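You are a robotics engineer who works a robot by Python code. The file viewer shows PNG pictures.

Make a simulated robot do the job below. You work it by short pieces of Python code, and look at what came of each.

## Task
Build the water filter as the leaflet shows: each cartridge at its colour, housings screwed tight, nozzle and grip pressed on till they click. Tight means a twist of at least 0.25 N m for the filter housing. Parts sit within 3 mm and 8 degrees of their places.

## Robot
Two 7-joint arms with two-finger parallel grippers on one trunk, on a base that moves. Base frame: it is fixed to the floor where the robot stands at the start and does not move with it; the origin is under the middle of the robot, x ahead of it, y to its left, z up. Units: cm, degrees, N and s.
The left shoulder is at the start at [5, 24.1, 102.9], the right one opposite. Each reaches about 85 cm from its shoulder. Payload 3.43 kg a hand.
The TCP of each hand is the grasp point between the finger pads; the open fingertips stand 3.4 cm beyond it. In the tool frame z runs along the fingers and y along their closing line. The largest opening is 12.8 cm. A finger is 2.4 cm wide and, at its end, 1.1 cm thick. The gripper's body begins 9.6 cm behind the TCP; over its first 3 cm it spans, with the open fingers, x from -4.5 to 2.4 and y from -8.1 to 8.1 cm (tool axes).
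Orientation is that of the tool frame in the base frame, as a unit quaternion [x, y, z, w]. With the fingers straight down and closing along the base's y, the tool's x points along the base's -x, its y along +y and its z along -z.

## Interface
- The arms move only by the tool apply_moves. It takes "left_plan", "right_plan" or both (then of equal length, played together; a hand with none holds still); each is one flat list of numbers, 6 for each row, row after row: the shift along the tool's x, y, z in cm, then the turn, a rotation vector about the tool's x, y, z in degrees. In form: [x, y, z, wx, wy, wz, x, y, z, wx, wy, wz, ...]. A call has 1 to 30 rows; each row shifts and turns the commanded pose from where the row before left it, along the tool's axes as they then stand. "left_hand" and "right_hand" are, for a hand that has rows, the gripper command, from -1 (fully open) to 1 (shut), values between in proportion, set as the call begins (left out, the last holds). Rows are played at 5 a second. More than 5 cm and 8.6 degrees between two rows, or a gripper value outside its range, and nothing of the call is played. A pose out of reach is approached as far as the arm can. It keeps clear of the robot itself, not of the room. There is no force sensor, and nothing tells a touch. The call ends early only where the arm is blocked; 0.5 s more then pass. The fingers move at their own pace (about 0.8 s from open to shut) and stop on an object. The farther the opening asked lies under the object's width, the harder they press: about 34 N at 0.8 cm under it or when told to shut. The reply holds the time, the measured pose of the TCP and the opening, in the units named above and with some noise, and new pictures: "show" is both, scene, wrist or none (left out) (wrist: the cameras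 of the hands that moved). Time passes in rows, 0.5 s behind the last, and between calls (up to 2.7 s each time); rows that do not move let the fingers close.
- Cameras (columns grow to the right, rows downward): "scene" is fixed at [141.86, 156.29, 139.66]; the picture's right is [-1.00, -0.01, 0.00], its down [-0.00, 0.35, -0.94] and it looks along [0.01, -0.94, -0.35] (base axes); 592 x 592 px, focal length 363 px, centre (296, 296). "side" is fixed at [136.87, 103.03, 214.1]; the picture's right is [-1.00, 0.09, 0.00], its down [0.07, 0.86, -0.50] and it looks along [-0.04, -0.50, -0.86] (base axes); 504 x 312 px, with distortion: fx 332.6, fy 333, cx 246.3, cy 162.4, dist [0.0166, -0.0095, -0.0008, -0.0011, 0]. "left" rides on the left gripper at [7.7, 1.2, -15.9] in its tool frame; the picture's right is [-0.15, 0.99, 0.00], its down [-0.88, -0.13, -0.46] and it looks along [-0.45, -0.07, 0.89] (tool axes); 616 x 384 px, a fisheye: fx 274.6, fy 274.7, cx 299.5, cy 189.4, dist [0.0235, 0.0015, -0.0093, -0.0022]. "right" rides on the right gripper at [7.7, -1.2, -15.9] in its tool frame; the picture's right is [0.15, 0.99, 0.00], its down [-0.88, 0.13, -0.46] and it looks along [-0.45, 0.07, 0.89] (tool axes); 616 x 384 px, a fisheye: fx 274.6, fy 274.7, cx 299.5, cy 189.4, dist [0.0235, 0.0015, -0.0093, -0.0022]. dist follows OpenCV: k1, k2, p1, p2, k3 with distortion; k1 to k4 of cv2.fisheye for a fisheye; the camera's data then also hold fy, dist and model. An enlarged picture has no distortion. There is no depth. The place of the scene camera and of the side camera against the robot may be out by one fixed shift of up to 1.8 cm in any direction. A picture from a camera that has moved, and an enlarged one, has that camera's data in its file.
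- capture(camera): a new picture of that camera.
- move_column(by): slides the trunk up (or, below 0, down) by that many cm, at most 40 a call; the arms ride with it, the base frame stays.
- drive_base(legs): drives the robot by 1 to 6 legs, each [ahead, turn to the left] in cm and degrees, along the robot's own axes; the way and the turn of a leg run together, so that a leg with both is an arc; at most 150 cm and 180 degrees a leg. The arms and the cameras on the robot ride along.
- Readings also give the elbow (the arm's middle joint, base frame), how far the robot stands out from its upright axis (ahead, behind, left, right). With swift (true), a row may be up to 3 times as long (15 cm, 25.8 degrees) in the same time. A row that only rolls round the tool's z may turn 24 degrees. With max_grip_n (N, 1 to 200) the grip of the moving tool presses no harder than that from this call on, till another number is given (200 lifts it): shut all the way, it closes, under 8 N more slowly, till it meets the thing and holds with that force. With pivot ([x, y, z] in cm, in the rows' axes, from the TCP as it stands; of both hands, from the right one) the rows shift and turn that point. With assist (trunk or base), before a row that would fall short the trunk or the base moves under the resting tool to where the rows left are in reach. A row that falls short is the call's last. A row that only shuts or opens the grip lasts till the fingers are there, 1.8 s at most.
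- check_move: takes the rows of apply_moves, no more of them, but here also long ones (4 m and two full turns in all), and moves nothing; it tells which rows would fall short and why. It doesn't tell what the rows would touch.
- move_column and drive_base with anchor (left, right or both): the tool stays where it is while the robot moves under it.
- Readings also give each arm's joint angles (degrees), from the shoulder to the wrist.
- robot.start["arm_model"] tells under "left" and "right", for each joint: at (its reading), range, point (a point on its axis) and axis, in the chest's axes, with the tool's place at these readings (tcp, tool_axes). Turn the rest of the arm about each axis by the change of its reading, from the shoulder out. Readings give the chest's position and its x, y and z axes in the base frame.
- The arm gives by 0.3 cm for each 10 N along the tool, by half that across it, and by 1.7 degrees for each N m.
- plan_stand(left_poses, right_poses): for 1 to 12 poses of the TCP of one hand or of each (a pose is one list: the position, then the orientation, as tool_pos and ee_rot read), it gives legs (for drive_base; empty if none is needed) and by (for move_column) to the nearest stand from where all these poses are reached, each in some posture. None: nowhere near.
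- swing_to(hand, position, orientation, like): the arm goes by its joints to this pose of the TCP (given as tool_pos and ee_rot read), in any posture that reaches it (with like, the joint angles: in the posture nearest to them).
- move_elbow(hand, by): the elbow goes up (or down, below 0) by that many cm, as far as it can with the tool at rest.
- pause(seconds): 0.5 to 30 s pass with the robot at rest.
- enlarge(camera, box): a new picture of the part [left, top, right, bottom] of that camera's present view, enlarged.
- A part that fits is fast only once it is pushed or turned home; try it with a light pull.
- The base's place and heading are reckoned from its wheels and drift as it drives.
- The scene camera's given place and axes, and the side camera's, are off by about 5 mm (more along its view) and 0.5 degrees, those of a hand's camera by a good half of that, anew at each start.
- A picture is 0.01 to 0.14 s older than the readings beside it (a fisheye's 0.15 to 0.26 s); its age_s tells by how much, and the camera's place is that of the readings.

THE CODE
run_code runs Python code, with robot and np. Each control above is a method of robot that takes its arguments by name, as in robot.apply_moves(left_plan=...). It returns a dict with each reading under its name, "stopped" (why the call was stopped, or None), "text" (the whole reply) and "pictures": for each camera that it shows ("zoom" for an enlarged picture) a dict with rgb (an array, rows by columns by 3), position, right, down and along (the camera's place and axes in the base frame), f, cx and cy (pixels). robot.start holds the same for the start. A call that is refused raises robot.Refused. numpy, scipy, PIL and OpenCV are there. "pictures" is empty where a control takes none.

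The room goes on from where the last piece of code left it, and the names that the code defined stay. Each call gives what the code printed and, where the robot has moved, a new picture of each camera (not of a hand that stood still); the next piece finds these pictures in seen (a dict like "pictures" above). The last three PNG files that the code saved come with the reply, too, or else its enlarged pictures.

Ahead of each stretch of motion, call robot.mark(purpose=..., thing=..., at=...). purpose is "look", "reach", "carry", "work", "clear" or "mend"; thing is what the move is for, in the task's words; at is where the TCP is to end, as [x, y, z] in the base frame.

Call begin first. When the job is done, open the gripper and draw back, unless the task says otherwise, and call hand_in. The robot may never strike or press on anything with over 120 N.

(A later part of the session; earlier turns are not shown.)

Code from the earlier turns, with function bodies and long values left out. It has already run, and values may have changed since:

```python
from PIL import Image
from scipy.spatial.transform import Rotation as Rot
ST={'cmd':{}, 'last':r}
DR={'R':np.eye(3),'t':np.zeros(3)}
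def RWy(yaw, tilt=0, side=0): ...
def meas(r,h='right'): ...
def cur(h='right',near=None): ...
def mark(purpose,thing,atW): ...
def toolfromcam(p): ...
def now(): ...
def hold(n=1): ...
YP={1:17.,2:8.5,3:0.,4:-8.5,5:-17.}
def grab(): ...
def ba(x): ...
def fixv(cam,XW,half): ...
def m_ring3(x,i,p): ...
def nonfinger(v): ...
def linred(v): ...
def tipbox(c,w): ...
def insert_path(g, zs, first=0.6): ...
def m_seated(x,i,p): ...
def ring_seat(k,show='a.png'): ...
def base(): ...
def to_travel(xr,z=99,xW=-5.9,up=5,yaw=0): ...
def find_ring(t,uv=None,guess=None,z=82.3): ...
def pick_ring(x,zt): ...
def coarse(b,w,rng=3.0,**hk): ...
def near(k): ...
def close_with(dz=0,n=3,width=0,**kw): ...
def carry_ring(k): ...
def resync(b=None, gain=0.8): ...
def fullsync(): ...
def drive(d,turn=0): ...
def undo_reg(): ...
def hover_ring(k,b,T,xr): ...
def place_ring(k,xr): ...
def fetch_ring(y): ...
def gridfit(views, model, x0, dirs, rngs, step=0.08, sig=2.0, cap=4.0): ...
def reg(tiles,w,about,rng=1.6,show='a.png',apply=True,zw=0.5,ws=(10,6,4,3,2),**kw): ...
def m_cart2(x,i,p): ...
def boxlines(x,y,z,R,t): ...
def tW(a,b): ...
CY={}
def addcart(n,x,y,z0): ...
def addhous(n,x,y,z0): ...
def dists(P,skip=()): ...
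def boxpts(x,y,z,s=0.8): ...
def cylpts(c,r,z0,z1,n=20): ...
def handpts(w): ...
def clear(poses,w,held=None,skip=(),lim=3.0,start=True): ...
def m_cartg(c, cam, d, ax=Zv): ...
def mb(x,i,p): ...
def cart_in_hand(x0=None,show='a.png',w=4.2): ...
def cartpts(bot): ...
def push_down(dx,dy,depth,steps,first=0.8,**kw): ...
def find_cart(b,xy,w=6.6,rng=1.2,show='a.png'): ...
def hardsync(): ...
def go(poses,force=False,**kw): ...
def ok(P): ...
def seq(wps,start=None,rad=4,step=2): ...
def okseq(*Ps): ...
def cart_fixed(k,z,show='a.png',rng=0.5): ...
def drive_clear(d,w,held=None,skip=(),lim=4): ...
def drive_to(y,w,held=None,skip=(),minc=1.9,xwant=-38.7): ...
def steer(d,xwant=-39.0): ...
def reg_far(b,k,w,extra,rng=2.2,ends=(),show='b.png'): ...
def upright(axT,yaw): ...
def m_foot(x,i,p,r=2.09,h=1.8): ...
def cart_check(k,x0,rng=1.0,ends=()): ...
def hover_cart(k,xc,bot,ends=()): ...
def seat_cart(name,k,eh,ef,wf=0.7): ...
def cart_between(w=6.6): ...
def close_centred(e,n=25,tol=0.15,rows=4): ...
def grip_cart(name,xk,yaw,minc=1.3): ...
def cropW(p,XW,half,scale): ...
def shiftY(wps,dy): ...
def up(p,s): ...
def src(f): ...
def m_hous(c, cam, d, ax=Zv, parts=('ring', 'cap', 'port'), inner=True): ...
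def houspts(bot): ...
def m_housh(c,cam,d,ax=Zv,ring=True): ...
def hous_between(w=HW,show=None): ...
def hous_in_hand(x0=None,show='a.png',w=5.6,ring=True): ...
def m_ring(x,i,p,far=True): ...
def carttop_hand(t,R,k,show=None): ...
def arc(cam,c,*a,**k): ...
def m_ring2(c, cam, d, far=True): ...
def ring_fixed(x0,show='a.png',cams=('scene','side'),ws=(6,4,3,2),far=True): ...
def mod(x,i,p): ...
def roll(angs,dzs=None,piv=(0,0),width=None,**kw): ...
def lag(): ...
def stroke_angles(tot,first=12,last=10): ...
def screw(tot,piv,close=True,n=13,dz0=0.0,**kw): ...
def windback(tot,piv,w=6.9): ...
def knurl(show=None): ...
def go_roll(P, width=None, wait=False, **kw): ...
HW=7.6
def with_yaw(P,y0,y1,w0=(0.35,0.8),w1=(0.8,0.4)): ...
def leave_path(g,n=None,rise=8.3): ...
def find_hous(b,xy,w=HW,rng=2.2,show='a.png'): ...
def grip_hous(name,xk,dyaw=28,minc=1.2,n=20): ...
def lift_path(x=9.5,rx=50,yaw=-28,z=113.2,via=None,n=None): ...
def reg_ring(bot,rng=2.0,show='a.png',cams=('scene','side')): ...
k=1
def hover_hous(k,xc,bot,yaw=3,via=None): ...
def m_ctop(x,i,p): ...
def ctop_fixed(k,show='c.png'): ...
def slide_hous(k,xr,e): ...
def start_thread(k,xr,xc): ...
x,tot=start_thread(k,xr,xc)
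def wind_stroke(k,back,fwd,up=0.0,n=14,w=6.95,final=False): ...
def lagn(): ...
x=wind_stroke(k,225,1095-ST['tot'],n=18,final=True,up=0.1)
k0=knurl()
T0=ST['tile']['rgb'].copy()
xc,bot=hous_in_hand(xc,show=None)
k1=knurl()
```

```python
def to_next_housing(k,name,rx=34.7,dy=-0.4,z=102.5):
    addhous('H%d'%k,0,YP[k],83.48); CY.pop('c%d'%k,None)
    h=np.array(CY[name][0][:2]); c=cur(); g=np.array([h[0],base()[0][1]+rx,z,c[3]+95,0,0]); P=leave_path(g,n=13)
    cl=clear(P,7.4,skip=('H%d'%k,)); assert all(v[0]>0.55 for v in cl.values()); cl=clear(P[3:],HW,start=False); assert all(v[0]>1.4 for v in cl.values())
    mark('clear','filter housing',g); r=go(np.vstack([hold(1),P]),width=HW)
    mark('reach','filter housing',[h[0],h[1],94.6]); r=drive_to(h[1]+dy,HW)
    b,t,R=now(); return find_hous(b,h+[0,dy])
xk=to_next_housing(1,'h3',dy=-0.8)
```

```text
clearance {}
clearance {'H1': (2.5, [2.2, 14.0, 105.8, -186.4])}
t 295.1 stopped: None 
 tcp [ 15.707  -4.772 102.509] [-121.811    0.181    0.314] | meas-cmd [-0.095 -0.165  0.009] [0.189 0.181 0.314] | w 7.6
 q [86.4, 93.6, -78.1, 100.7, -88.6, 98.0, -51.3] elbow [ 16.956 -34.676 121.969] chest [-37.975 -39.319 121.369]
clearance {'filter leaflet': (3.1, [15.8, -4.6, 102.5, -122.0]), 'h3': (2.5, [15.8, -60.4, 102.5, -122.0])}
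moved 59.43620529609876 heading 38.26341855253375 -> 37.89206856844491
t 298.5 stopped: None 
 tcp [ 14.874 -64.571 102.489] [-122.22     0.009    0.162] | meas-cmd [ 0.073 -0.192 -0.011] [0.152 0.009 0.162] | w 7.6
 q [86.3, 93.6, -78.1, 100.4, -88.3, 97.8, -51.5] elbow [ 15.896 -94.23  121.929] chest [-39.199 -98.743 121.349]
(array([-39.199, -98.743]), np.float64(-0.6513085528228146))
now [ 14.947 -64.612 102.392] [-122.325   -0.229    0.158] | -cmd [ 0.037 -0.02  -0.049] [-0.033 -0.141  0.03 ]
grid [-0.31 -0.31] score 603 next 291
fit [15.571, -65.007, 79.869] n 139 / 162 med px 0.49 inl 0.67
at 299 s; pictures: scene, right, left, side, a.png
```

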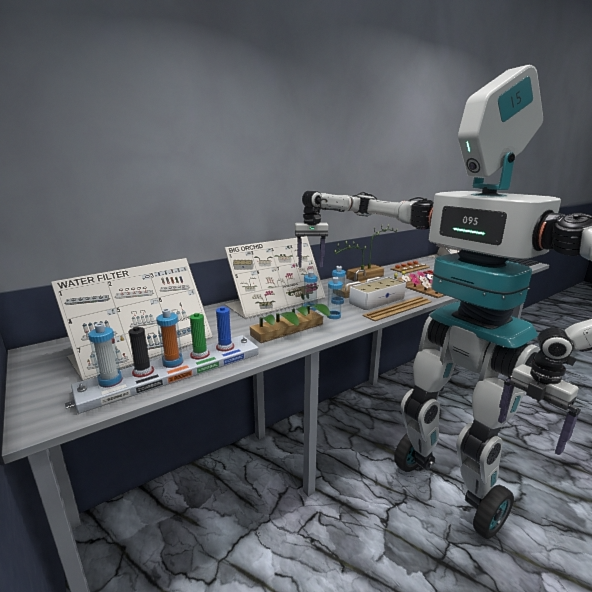

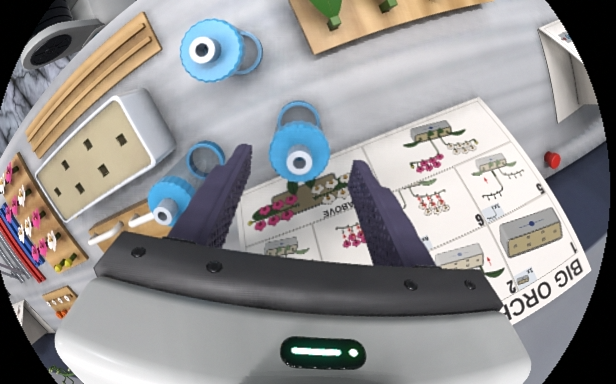

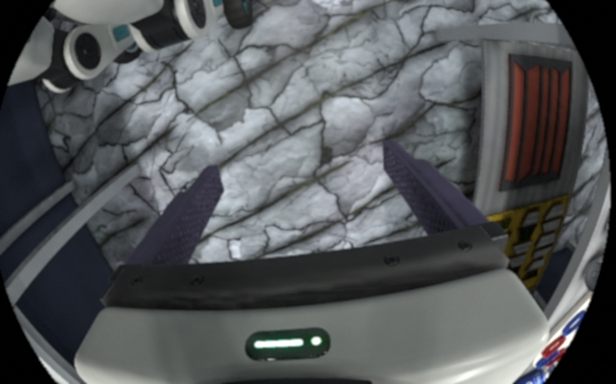

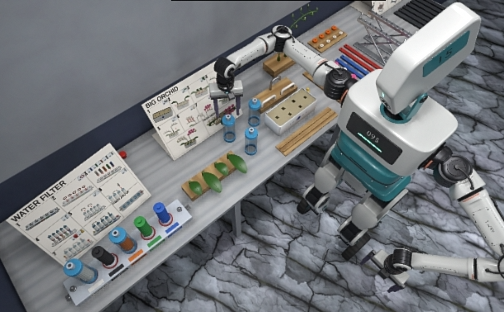

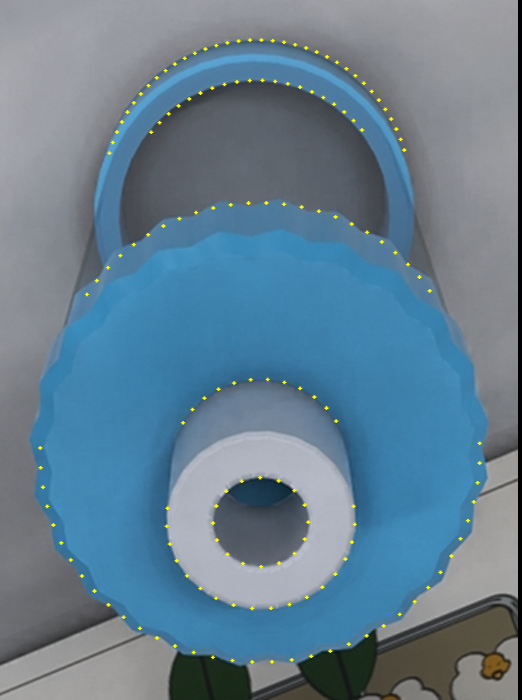

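```python
xc,bot=grip_hous('h3',xk)
P=lift_path(); print(len(P),ok(P),P[-1]); cl=clear(P[2:],5.7,held=houspts(bot),start=False)
```

```text
clearance {}
t 300.2 stopped: None 
 tcp [ 15.378 -65.062  94.669] [-94.493  -0.      0.   ] | meas-cmd [-0.193 -0.055  0.039] [-0.201  0.     0.   ] | w 7.6
 q [78.2, 94.6, -84.7, 100.2, -90.2, 83.4, -80.6] elbow [ 16.074 -94.921 121.689] chest [-39.098 -98.696 121.389]
grid [ 0.02 -0.06  0.06] score 560 next 476
fit [0.037, -0.022, 0.083] n 140 / 162 med px 0.61 inl 0.62
t 301.6 stopped: None 
 tcp [ 15.373 -65.084  94.679] [-94.493  -0.      0.   ] | meas-cmd [-0.198 -0.077  0.049] [-0.201  0.     0.   ] | w 5.63
 q [78.2, 94.6, -84.7, 100.2, -90.2, 83.4, -80.6] elbow [ 16.074 -94.921 121.689] chest [-39.096 -98.71  121.389]
grid [-0.08  0.01  0.13] score 521 next 445
fit [-0.012, 0.024, 0.054, 0.001, 0.008] n 133 / 162 med px 0.28 inl 0.85
top [-0.012  0.024  0.054] bottom [-0.033 -0.099 14.653] tilt deg [0.081 0.481]
10 OK [  9.5  -48.71 113.2  -28.     0.     0.  ]
clearance {'leaves': (2.0, [14.3, -61.5, 104.2, -69.3])}
at 302 s; pictures: scene, right, side, a.png
```

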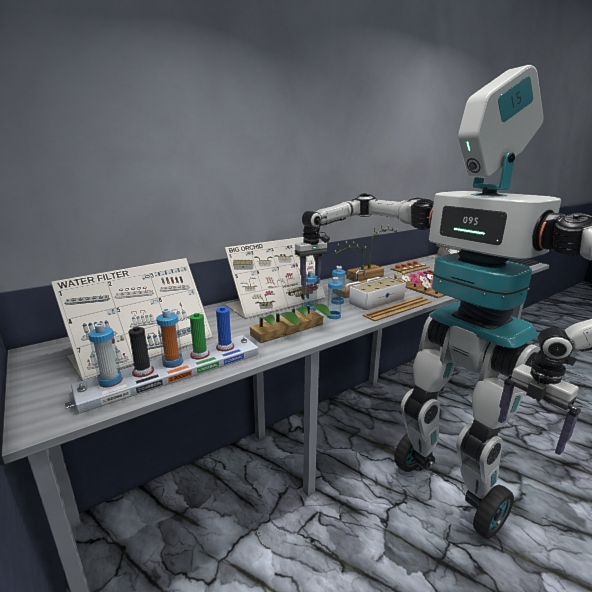

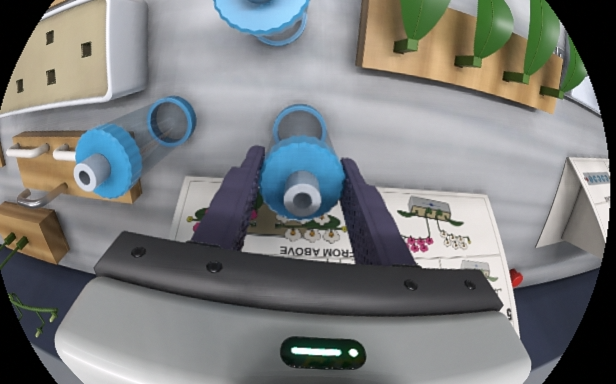

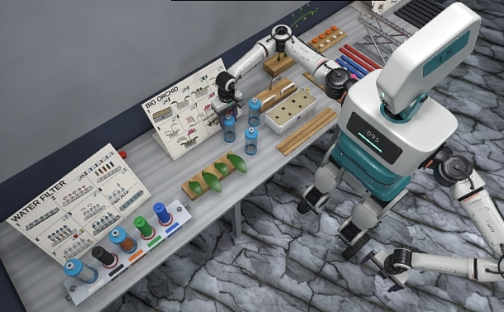

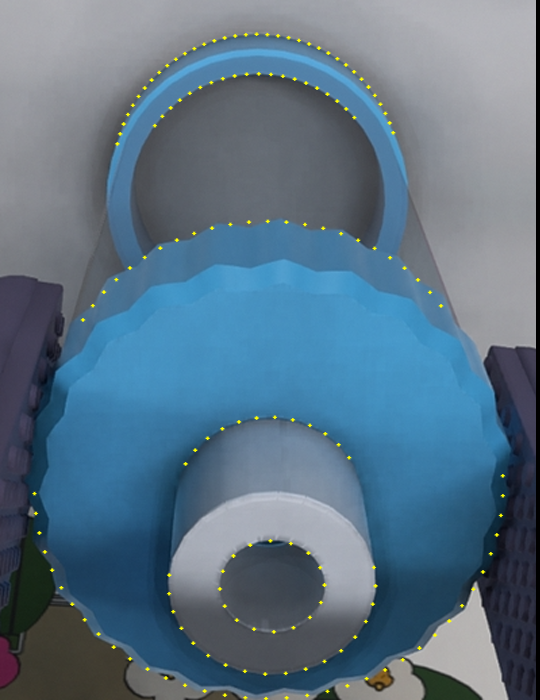

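```python
def carry_hous(k,xc,bot,P):
    cl=clear(P[2:],5.7,held=houspts(bot),start=False); assert all(v[0]>1.5 for v in cl.values())
    mark('carry','filter housing',[0,YP[k],99.1]); r=go(P)
    r=drive_to(YP[k]-1.5,5.7,held=houspts(bot))
    xc,bot=hous_in_hand(xc,show=None); d=reg_ring(bot,show='c.png'); assert np.abs(d).max()<1.9; DR['t']=DR['t']+d*[1,1,0]
    return xc,bot
k=2; xc,bot=carry_hous(k,xc,bot,lift_path(rx=52))
xc,bot,xr,eh=hover_hous(k,xc,bot); cf=ctop_fixed(k,show=None); print('fixed rel',xr[:2]-[0,YP[k]]-cf[:2])
```

```text
clearance {'leaves': (1.8, [14.5, -61.9, 103.0, -73.3])}
t 304.1 stopped: None 
 tcp [  9.448 -46.94  113.109] [-27.874   0.114  -0.011] | meas-cmd [-0.052 -0.23  -0.091] [ 0.126  0.114 -0.011] | w 5.63
 q [101.3, 53.9, -77.9, 58.5, -95.6, 111.4, -148.7] elbow [  8.788 -74.81  125.709] chest [-39.213 -98.873 121.609]
clearance {'H3': (3.9, [9.5, -0.5, 113.2, -28.0])}
moved 53.06211454512532 heading 37.887546861771106 -> 38.69112768877162
t 307.2 stopped: None 
 tcp [  9.075   6.788 113.059] [-26.951   0.114  -0.012] | meas-cmd [-0.202 -0.239 -0.141] [ 0.245  0.114 -0.012] | w 5.63
 q [101.3, 54.0, -77.9, 58.5, -95.6, 111.4, -148.6] elbow [  9.295 -21.374 125.819] chest [-38.699 -45.813 121.559]
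(array([-38.699, -45.813]), np.float64(0.14775056750388837))
grid [-0.01  0.01  0.06] score 543 next 410
fit [-0.035, 0.026, 0.095, 0.001, 0.009] n 134 / 162 med px 0.14 inl 0.85
top [-0.035  0.026  0.095] bottom [-0.053 -0.098 14.694] tilt deg [0.067 0.488]
now [  9.134   6.753 113.266] [-27.075   0.122   0.027] | -cmd [ 0.029 -0.018  0.104] [-0.025  0.028  0.021]
grid [1. 0. 0.] score 783 next 586
fit [10.312, 6.766, 98.5] n 212 / 212 med px 0.21 inl 0.98
ring (fixed) - predicted [ 1.059 -0.02  -0.072]
clearance {'c2': (1.1, [0.0, 8.5, 112.4, 3.0]), 'H3': (2.6, [0.9, 8.3, 113.1, 0.4]), 'H1': (2.7, [0.0, 8.5, 112.4, 3.0])}
t 309.9 stopped: None 
 tcp [ -0.178   8.412 112.219] [ 2.824 -0.093  0.403] | meas-cmd [-0.207 -0.054 -0.176] [-0.176 -0.026 -0.086] | w 5.63
 q [104.4, 47.7, -85.1, 66.4, -86.7, 108.0, -163.0] elbow [  7.775 -18.918 126.769] chest [-37.756 -45.882 120.899]
grid [-0.01  0.01  0.06] score 551 next 426
fit [-0.031, 0.025, 0.086, 0.001, 0.008] n 134 / 162 med px 0.16 inl 0.89
top [-0.031  0.025  0.086] bottom [-0.051 -0.096 14.686] tilt deg [0.079 0.478]
now [  0.007   8.389 112.427] [ 2.749 -0.014  0.473] | -cmd [-0.022 -0.077  0.033] [-0.251  0.053 -0.015]
fit [0.049, 8.597, 97.678] n 206 / 212 med px 0.19 inl 0.97
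grid [ 0.   -0.12] score 113 next 78
fit [0.021, 8.345] n 36 / 40 med px 0.97 inl 0.56
fixed [ 0.049  0.097 97.678] hand rel [-0.042  0.09 ]
fit [0.062, 8.466, 96.124] n 74 / 86 med px 0.23 inl 0.86
fixed rel [-0.013  0.131]
at 310 s; pictures: scene, right, left, side, c.png, a.png, b.png
```

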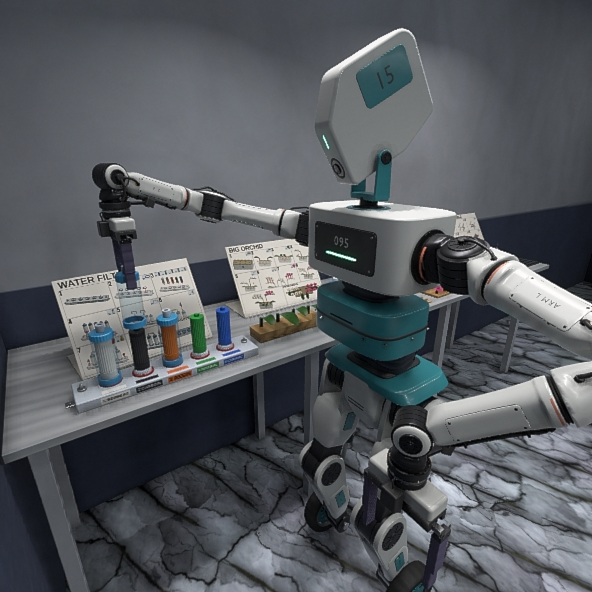

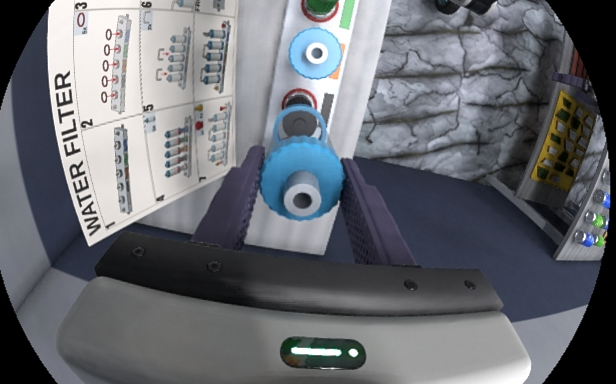

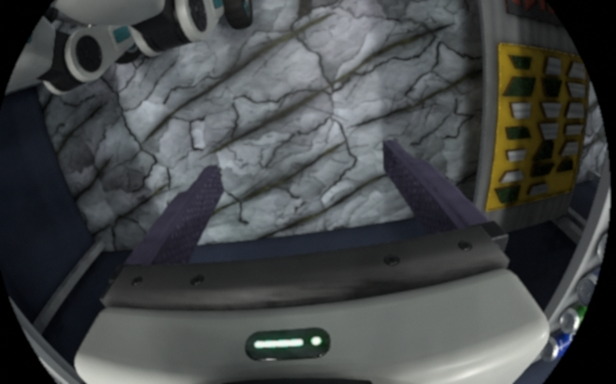

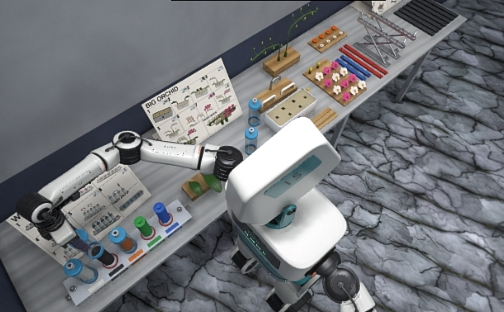

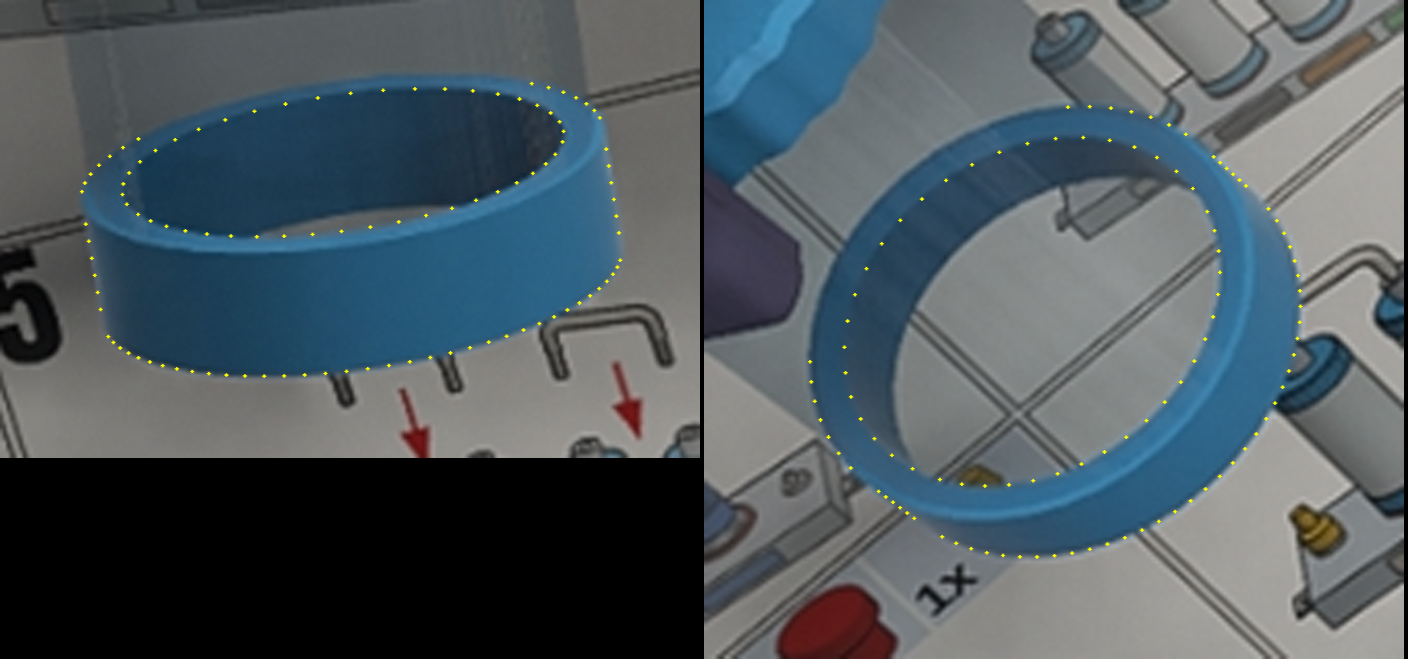

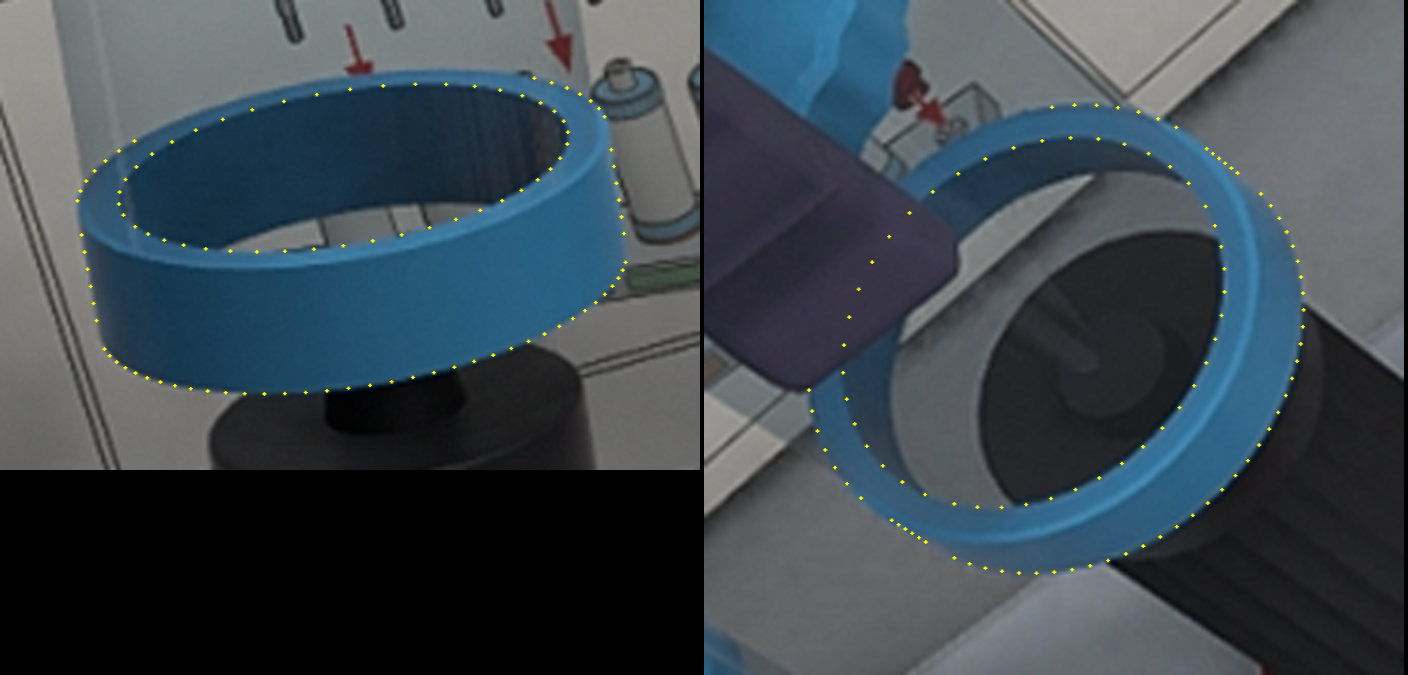

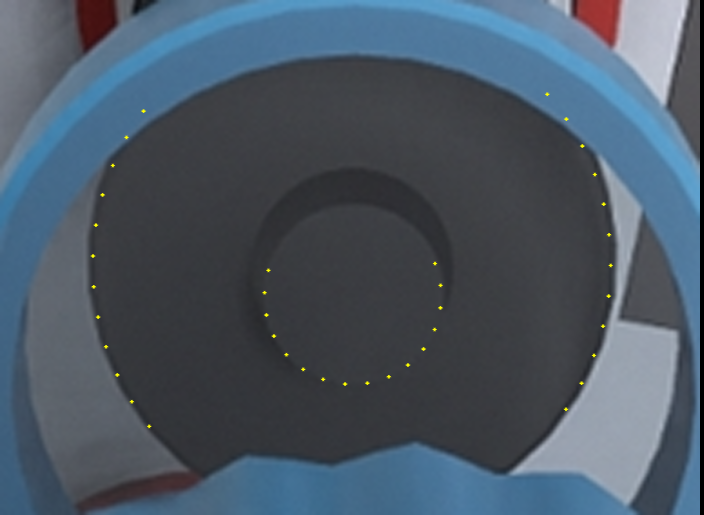

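```python
xr=slide_hous(k,xr,[0.03,0.10]); assert np.hypot(xr[0],xr[1]-YP[k])<0.3 and xr[2]<85.35
x,tot=start_thread(k,xr,xc); xc,bot=hous_in_hand(xc,show='b.png')
ST['pv']=np.array(xc[:2]); ST['zr']=x[2]; ST['tot']=tot
```

```text
t 312.0 stopped: None 
 tcp [-0.084  8.081 99.739] [ 2.824 -0.093  0.403] | meas-cmd [-0.083 -0.285 -0.007] [-0.176 -0.026 -0.086] | w 5.63
 q [91.0, 52.7, -87.1, 75.1, -89.9, 93.7, -160.2] elbow [ 10.101 -20.107 121.389] chest [-37.757 -45.868 120.899]
fit [0.088, 8.213, 85.112] n 187 / 212 med px 0.17 inl 0.91
rim - boss top [ 0.088 -0.287  0.532]
Traceback (most recent call last):
  File "code135", line 1, in <module>
    xr=slide_hous(k,xr,[0.03,0.10]); assert np.hypot(xr[0],xr[1]-YP[k])<0.3 and xr[2]<85.35
                                            ^^^^^^^^^^^^^^^^^^^^^^^^^^^^^^^^^^^^^^^^^^^^^^^
AssertionError
at 312 s; pictures: scene, right, side, a.png
```

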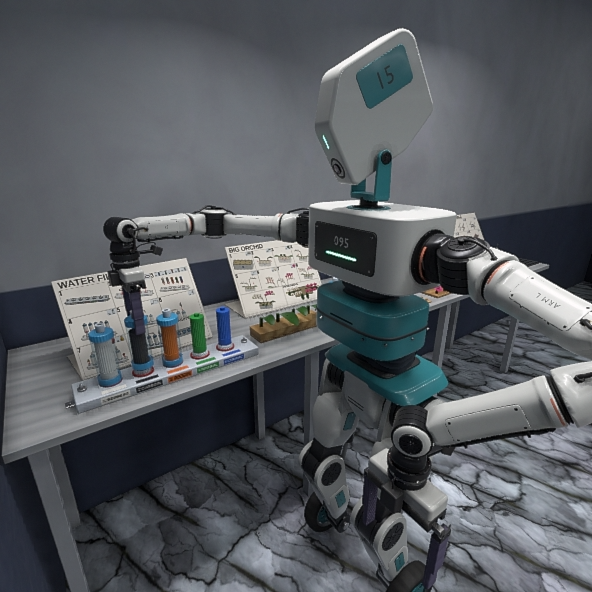

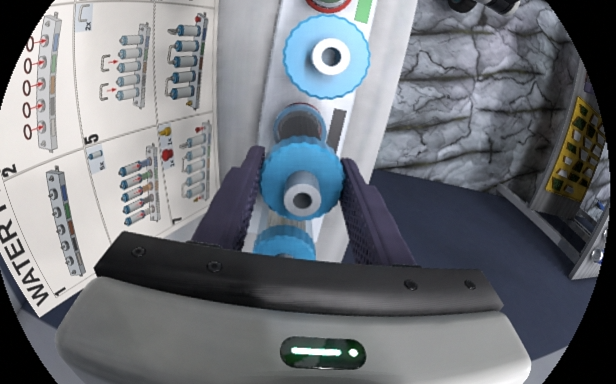

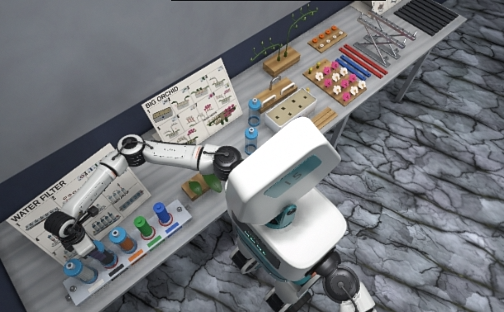

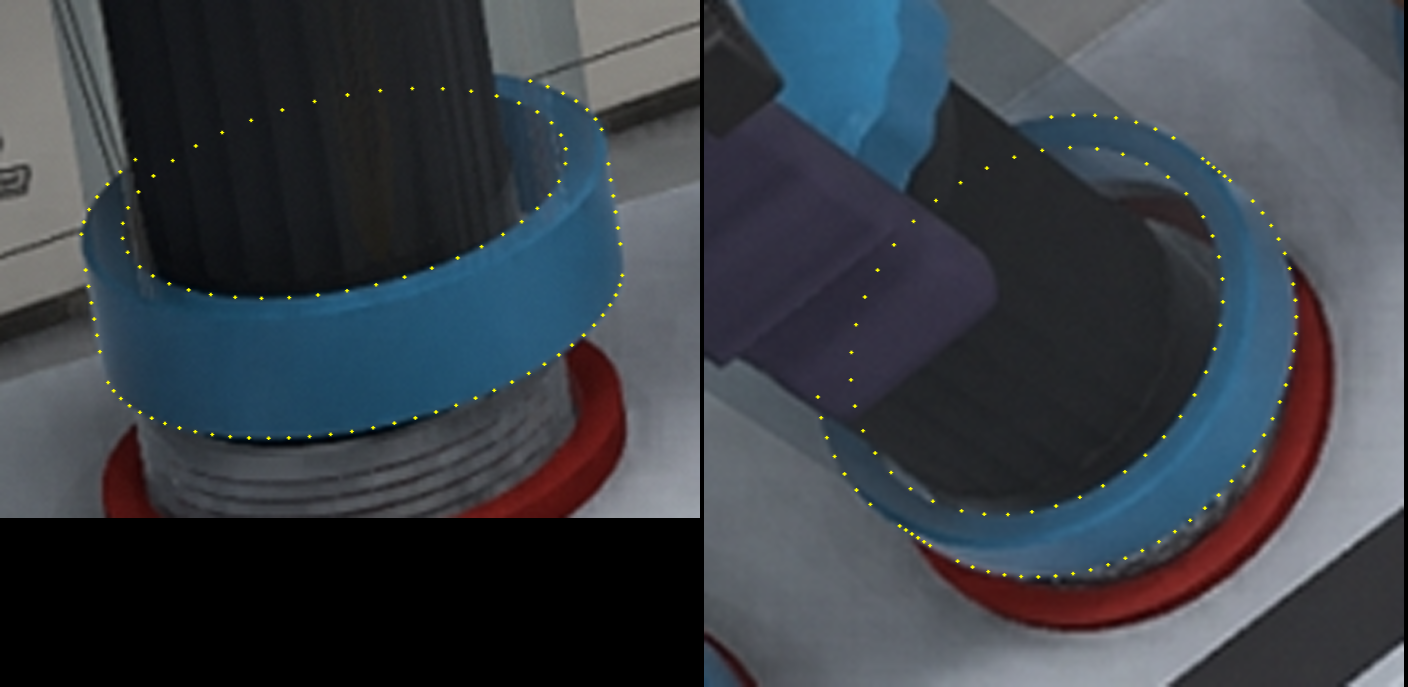

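```python
def start_thread(k,xr,xc,gain=0.9):
    e=xr-[0,YP[k],84.217]; dep=e[2]+0.22; c=cur(); g=c+[-e[0]*gain,-e[1]*gain,-dep,0,0,0]
    P=insert_path(g,dep*(1-np.array([0.08,0.3,0.62,0.88,1.0])),first=1.0); P[-2,4:]*=0.5; P[-1,4:]=0
    mark('work','filter housing',g); r=go(P,max_grip_n=14,width=0)
    x=ring_fixed([0,YP[k],84.22],ws=(12,8,4,3,2)); print('rim',x-[0,YP[k],0]); assert x[2]<84.3
    tot=min(330,166-r['right_joint angles'][6]); PV=np.array(xc[:2])
    r=screw(tot,PV,close=False); x=ring_fixed([0,YP[k],84.0]); print('rim',x-[0,YP[k],0],'turned',tot); return x,tot
x,tot=start_thread(k,xr,xc); xc,bot=hous_in_hand(xc,show='b.png')
ST['pv']=np.array(xc[:2]); ST['zr']=x[2]; ST['tot']=tot
```

```text
t 313.2 stopped: None 
 tcp [-0.167  8.441 98.919] [ 2.931 -0.026  0.255] | meas-cmd [-0.087 -0.183  0.287] [-0.069 -0.026  0.255] | w 5.64
 q [90.2, 52.0, -87.3, 74.2, -90.3, 92.7, -160.6] elbow [  9.604 -19.8   120.979] chest [-37.775 -45.841 120.939]
fit [0.021, 8.511, 84.217] n 187 / 212 med px 0.16 inl 0.93
rim [ 0.021  0.011 84.217]
t 316.5 stopped: None 
 tcp [-0.113  8.398 98.549] [-323.246   -0.021    0.161] | meas-cmd [-0.044 -0.247  0.144] [ 0.354 -0.021  0.161] | w 5.64
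 q [88.8, 51.9, -86.1, 74.3, -91.3, 92.7, 165.8] elbow [  9.508 -19.953 120.719] chest [-37.678 -45.816 121.179]
  turn left [0.0, -330.0]
fit [0.037, 8.508, 83.979] n 187 / 212 med px 0.18 inl 0.90
rim [ 0.037  0.008 83.979] turned 326.6
grid [-0.01  0.01  0.06] score 539 next 426
fit [-0.016, 0.026, 0.09, -0.0, 0.005] n 135 / 162 med px 0.17 inl 0.84
top [-0.016  0.026  0.09 ] bottom [-0.011 -0.045 14.69 ] tilt deg [-0.019  0.278]
at 316 s; pictures: scene, right, side, a.png, b.png
```

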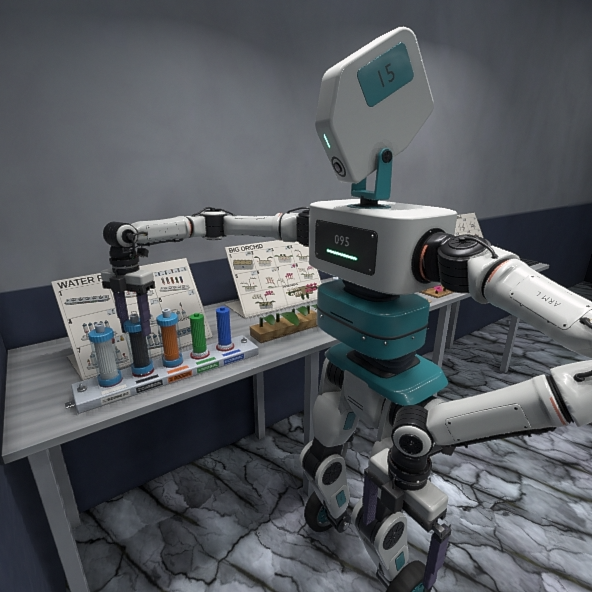

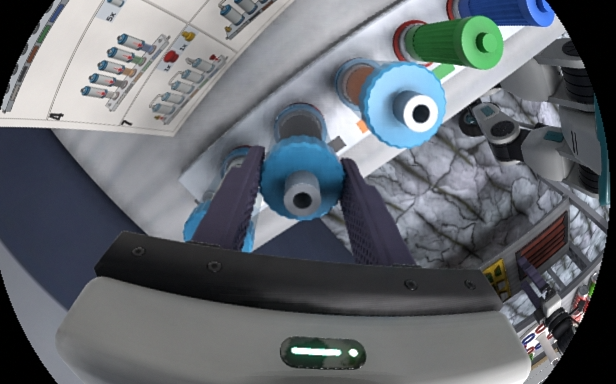

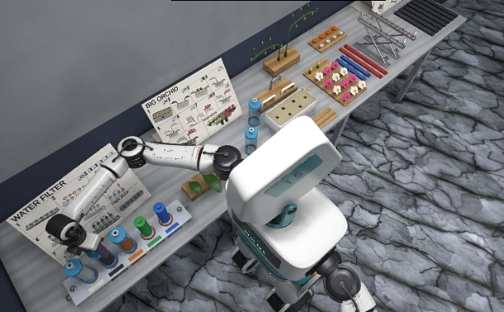

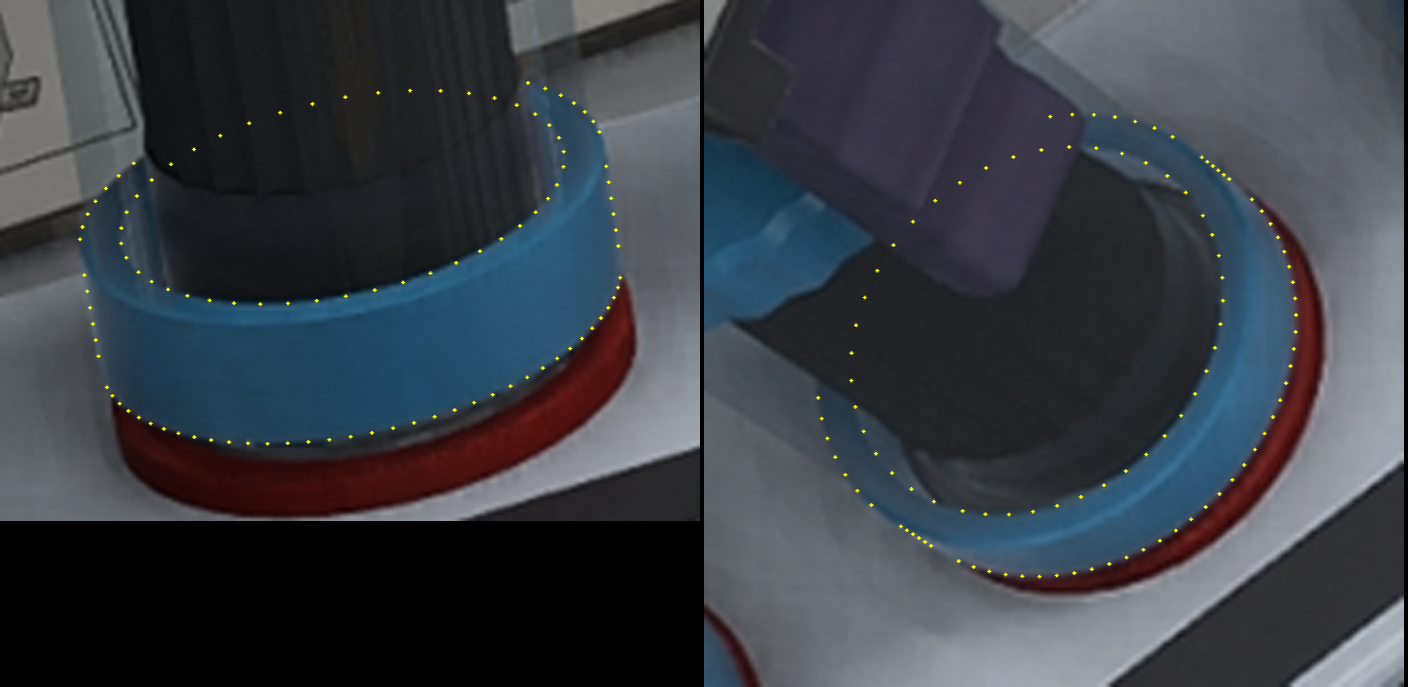

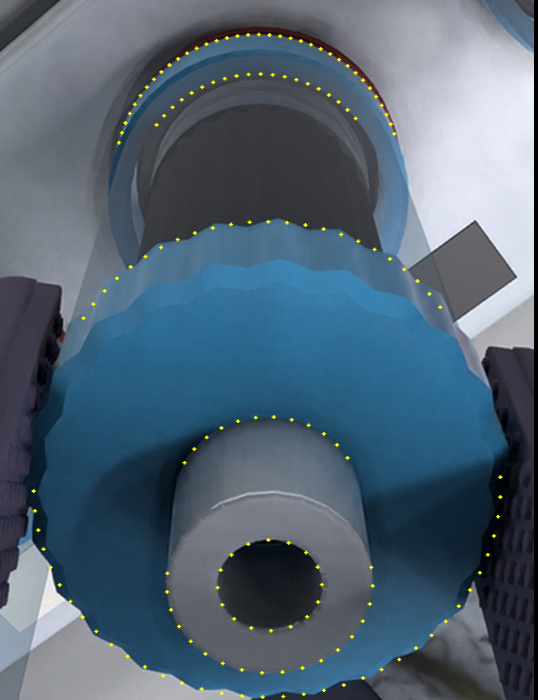

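```python
mark('work','filter housing',cur()[:3]-[0,0,0.2])
x=wind_stroke(k,329,None,up=0.25,w=6.85); assert 83.70<x[2]<83.81
x=wind_stroke(k,329,None,w=6.85,up=0.05); print(ST['tot']); lagn()
```

```text
t 320.3 stopped: None 
 tcp [-0.14   8.637 98.899] [ 5.507 -0.169  0.192] | meas-cmd [-0.068  0.008  0.244] [ 0.107 -0.169  0.192] | w 6.81
 q [89.9, 51.8, -87.4, 73.8, -90.5, 92.4, -163.3] elbow [  9.597 -20.05  121.109] chest [-37.62  -45.76  121.079]
  turn left [330.0, 0.0]
grid [ 0.18  0.02 -0.02] score 564 next 454
fit [0.17, 0.048, 0.119] n 128 / 162 med px 0.58 inl 0.65
centre by [0.17  0.048]
t 321.4 stopped: None 
 tcp [-0.139  8.381 98.699] [5.506 0.149 0.063] | meas-cmd [-0.035 -0.074  0.044] [0.106 0.149 0.063] | w 5.61
 q [89.8, 52.1, -87.4, 74.6, -90.7, 92.3, -162.9] elbow [  9.592 -20.008 121.109] chest [-37.633 -45.776 121.079]
t 325.0 stopped: None 
 tcp [-0.261  8.388 98.509] [-324.07     0.23     0.113] | meas-cmd [-0.157 -0.067  0.083] [-0.17   0.23   0.113] | w 5.61
 q [89.0, 52.2, -86.7, 74.8, -91.1, 92.1, 166.7] elbow [  9.711 -19.923 121.139] chest [-37.687 -45.732 121.139]
  turn left [0.0, -330.0]
fit [0.036, 8.509, 83.754] n 191 / 212 med px 0.22 inl 0.88
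rim [ 0.036  0.009 83.754] turned 329.3 down 0.225
t 329.3 stopped: None 
 tcp [-0.192  8.346 98.309] [ 5.251 -0.     0.   ] | meas-cmd [-0.088 -0.109 -0.167] [0.151 0.    0.   ] | w 6.83
 q [88.3, 52.3, -85.9, 75.0, -91.7, 92.3, -162.5] elbow [  9.975 -20.249 120.809] chest [-37.676 -45.766 121.179]
  turn left [330.0, -10.0]
grid [-0.06 -0.06 -0.18] score 538 next 414
fit [-0.053, -0.014, -0.094] n 136 / 162 med px 0.49 inl 0.74
t 334.0 stopped: None 
 tcp [-0.181  8.376 98.109] [-323.406    0.161    0.021] | meas-cmd [-0.107 -0.082 -0.139] [-0.006  0.161  0.021] | w 5.64
 q [89.6, 52.3, -88.3, 75.0, -90.6, 91.2, 166.2] elbow [  9.706 -20.009 120.959] chest [-37.855 -45.573 121.139]
  turn left [0.0, -330.0]
fit [0.025, 8.505, 83.533] n 187 / 212 med px 0.19 inl 0.90
rim [ 0.025  0.005 83.533] turned 328.5 down 0.222
984.4000000000001
  twist lag: camera 0.10 reading 0.01 -> -0.03 N m
at 334 s; pictures: scene, right, side, a.png
```

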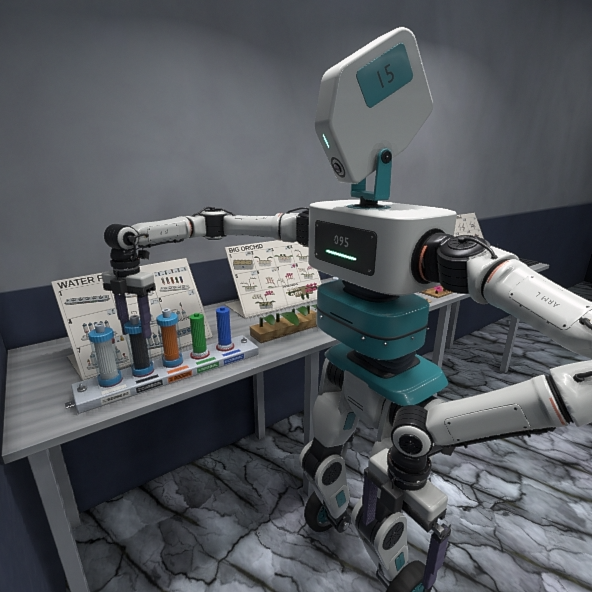

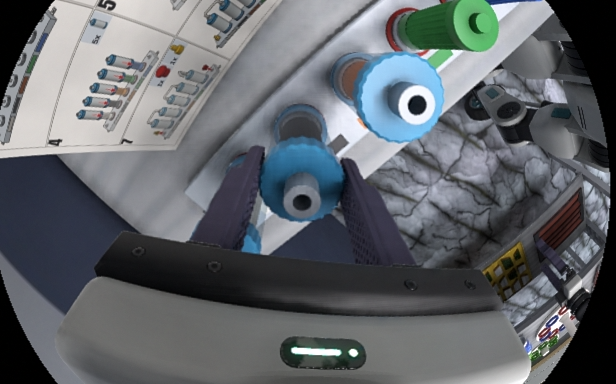

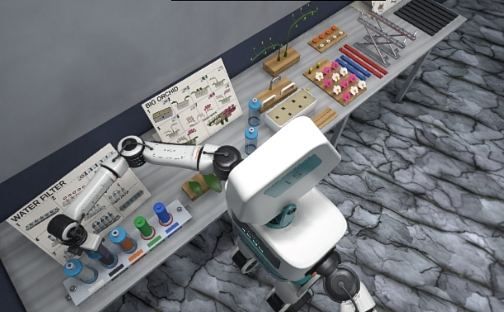

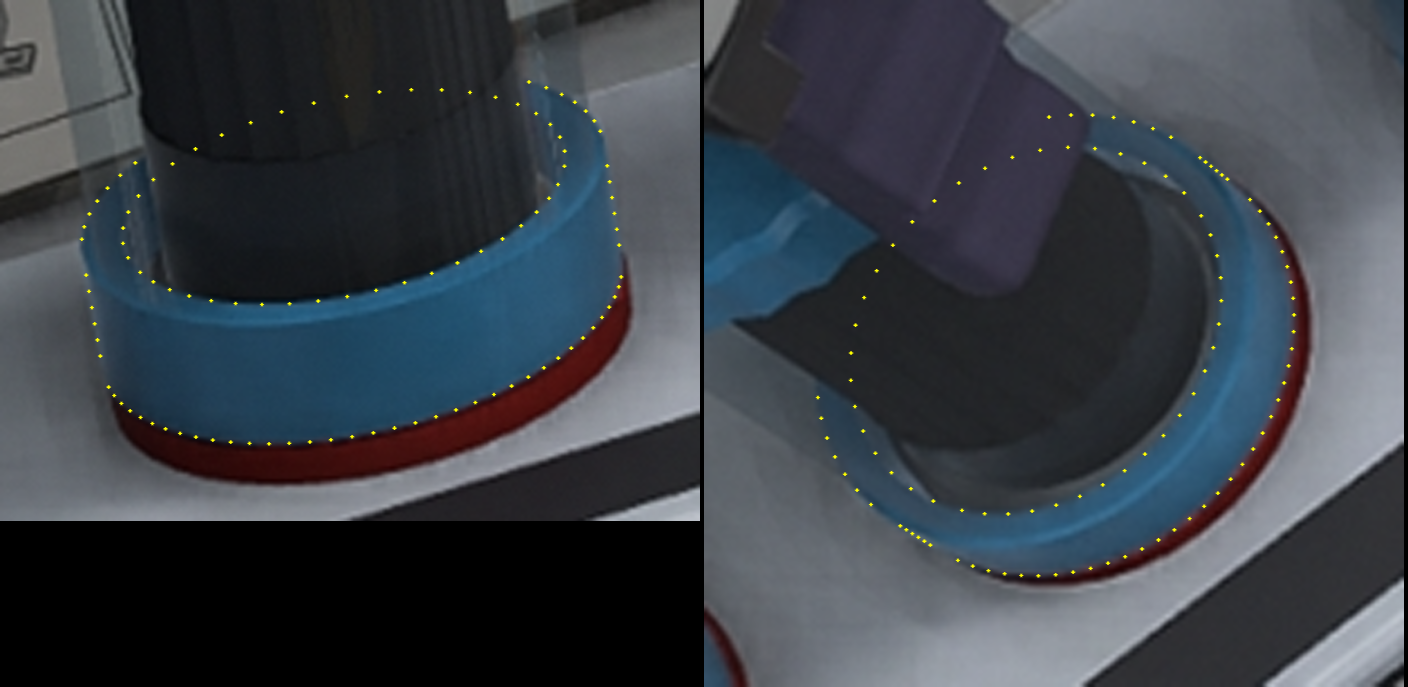

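```python
mark('work','filter housing',cur()[:3]-[0,0,0.07])
x=wind_stroke(k,228,1103-ST['tot'],n=18,final=True,up=0.1,w=6.85); tq=lagn()
```

```text
t 337.3 stopped: None 
 tcp [-0.32   8.41  98.099] [-95.161  -0.202  -0.109] | meas-cmd [-0.175 -0.118 -0.249] [ 0.239 -0.202 -0.109] | w 6.83
 q [88.3, 52.0, -86.2, 74.4, -91.4, 92.0, -62.3] elbow [  9.169 -19.913 120.459] chest [-37.855 -45.701 121.329]
  turn left [230.0, -110.0]
grid [-0.22  0.02  0.06] score 541 next 446
fit [-0.17, -0.017, 0.025] n 124 / 162 med px 0.77 inl 0.56
centre by [-0.17  -0.017]
t 338.5 stopped: None 
 tcp [-0.073  8.303 98.009] [-95.16   -0.256  -0.008] | meas-cmd [-0.096 -0.192 -0.339] [ 0.24  -0.256 -0.008] | w 5.65
 q [88.3, 52.4, -86.2, 74.7, -91.4, 92.0, -62.4] elbow [  9.441 -19.989 120.909] chest [-37.862 -45.695 121.329]
t 341.1 stopped: None 
 tcp [-0.039  8.442 98.079] [-213.5     -0.229    0.01 ] | meas-cmd [-0.062 -0.053 -0.187] [ 0.5   -0.229  0.01 ] | w 5.61
 q [88.4, 52.2, -86.3, 74.9, -91.8, 92.0, 56.2] elbow [  9.467 -20.164 120.529] chest [-37.694 -45.74  121.149]
  turn left [110.0, -220.0]
fit [0.019, 8.506, 83.462] n 189 / 212 med px 0.20 inl 0.88
rim [ 0.019  0.006 83.462] turned 118.59999999999991 down 0.071
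  twist lag: camera -0.44 reading -0.50 -> 0.28 N m
at 341 s; pictures: scene, right, side, a.png
```

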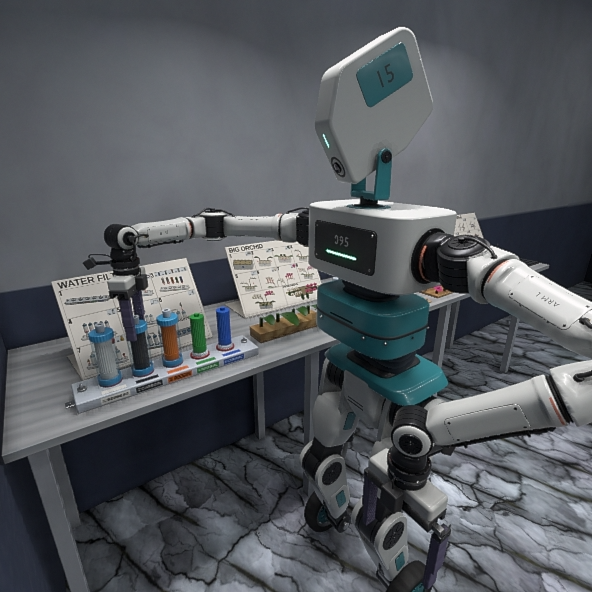

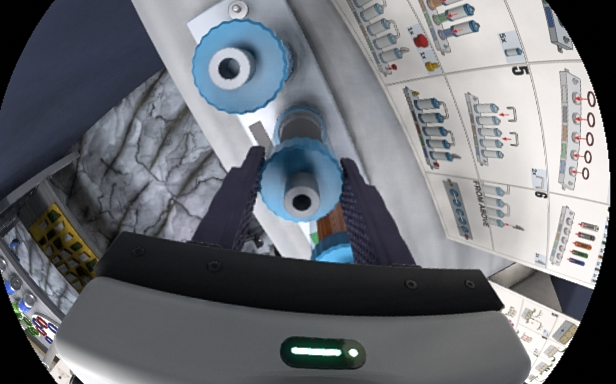

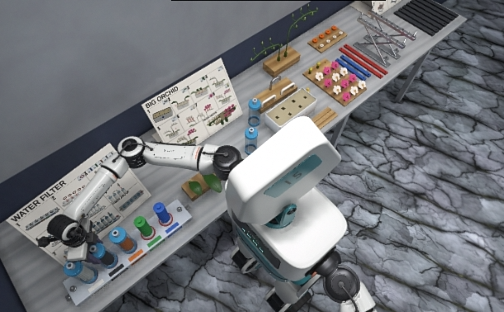

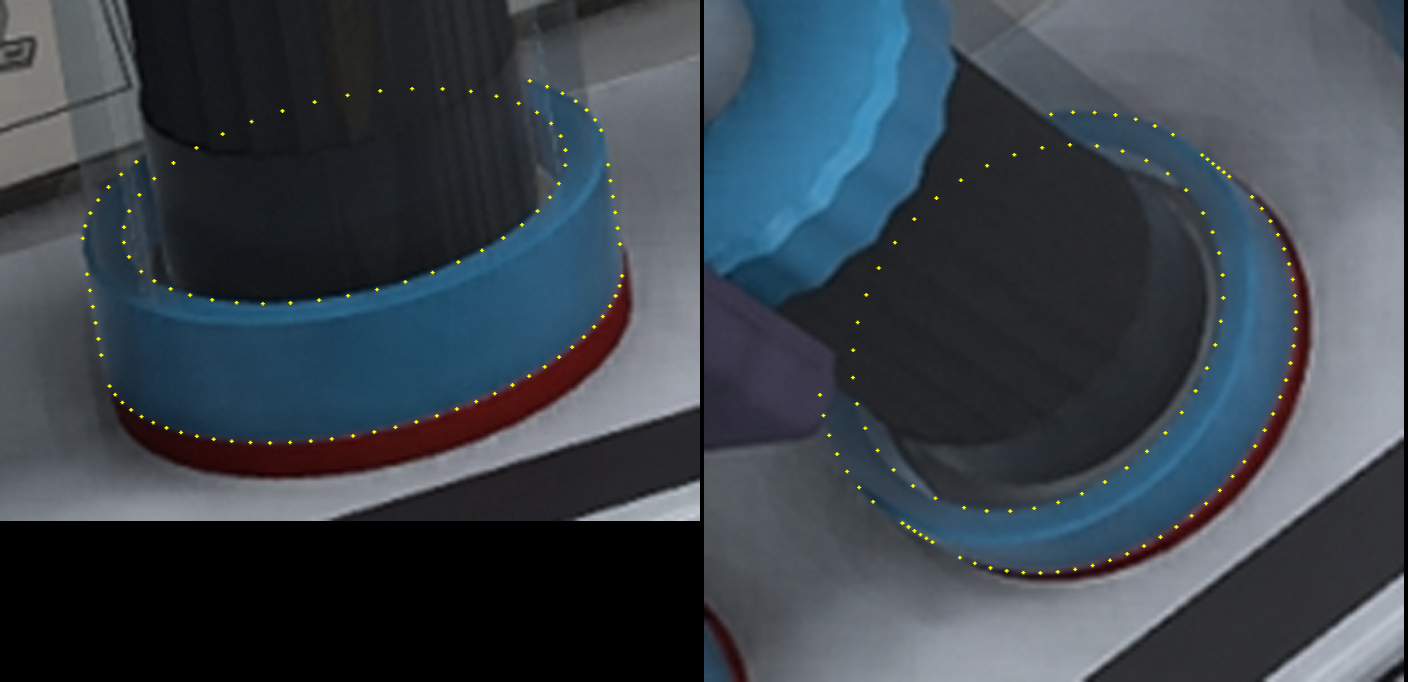

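```python
def capview(k):
    p=fixv('side',[0,YP[k],98],22); return p['rgb']
xc,bot=hous_in_hand(xc,show=None); T0=ST['tile']['rgb'].copy(); S0_=capview(k)
r=roll([0,3,4,2,0],piv=xc[:2],width=0,max_grip_n=21); tq=lagn()
xc,bot=hous_in_hand(xc,show=None); x=ring_fixed([0,YP[k],83.47],show=None)
Image.fromarray(np.hstack([T0,ST['tile']['rgb']])).save('a.png'); Image.fromarray(np.hstack([S0_,capview(k)])).save('b.png')
```

```text
grid [-0.22  0.01  0.06] score 458 next 394
fit [-0.116, 0.018, 0.008, 0.006, 0.001] n 132 / 162 med px 0.26 inl 0.86
top [-0.116  0.018  0.008] bottom [-0.197  0.005 14.608] tilt deg [0.32  0.051]
t 342.2 stopped: None 
 tcp [-0.098  8.335 98.009] [-221.293   -0.226   -0.12 ] | meas-cmd [-0.137 -0.151 -0.257] [ 1.707 -0.226 -0.12 ] | w 5.61
 q [89.8, 52.3, -88.4, 75.0, -90.6, 91.2, 64.0] elbow [  9.615 -20.332 120.969] chest [-37.804 -45.831 121.049]
  turn left [100.0, -230.0]
  twist lag: camera -1.64 reading -1.71 -> 0.99 N m
grid [0.06 0.01 0.13] score 490 next 369
fit [0.01, 0.012, -0.015, 0.006, 0.001] n 137 / 162 med px 0.30 inl 0.84
top [ 0.01   0.012 -0.015] bottom [-0.074  0.005 14.584] tilt deg [0.329 0.029]
fit [0.021, 8.505, 83.46] n 192 / 212 med px 0.19 inl 0.89
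at 342 s; pictures: scene, right, side, a.png, b.png
```

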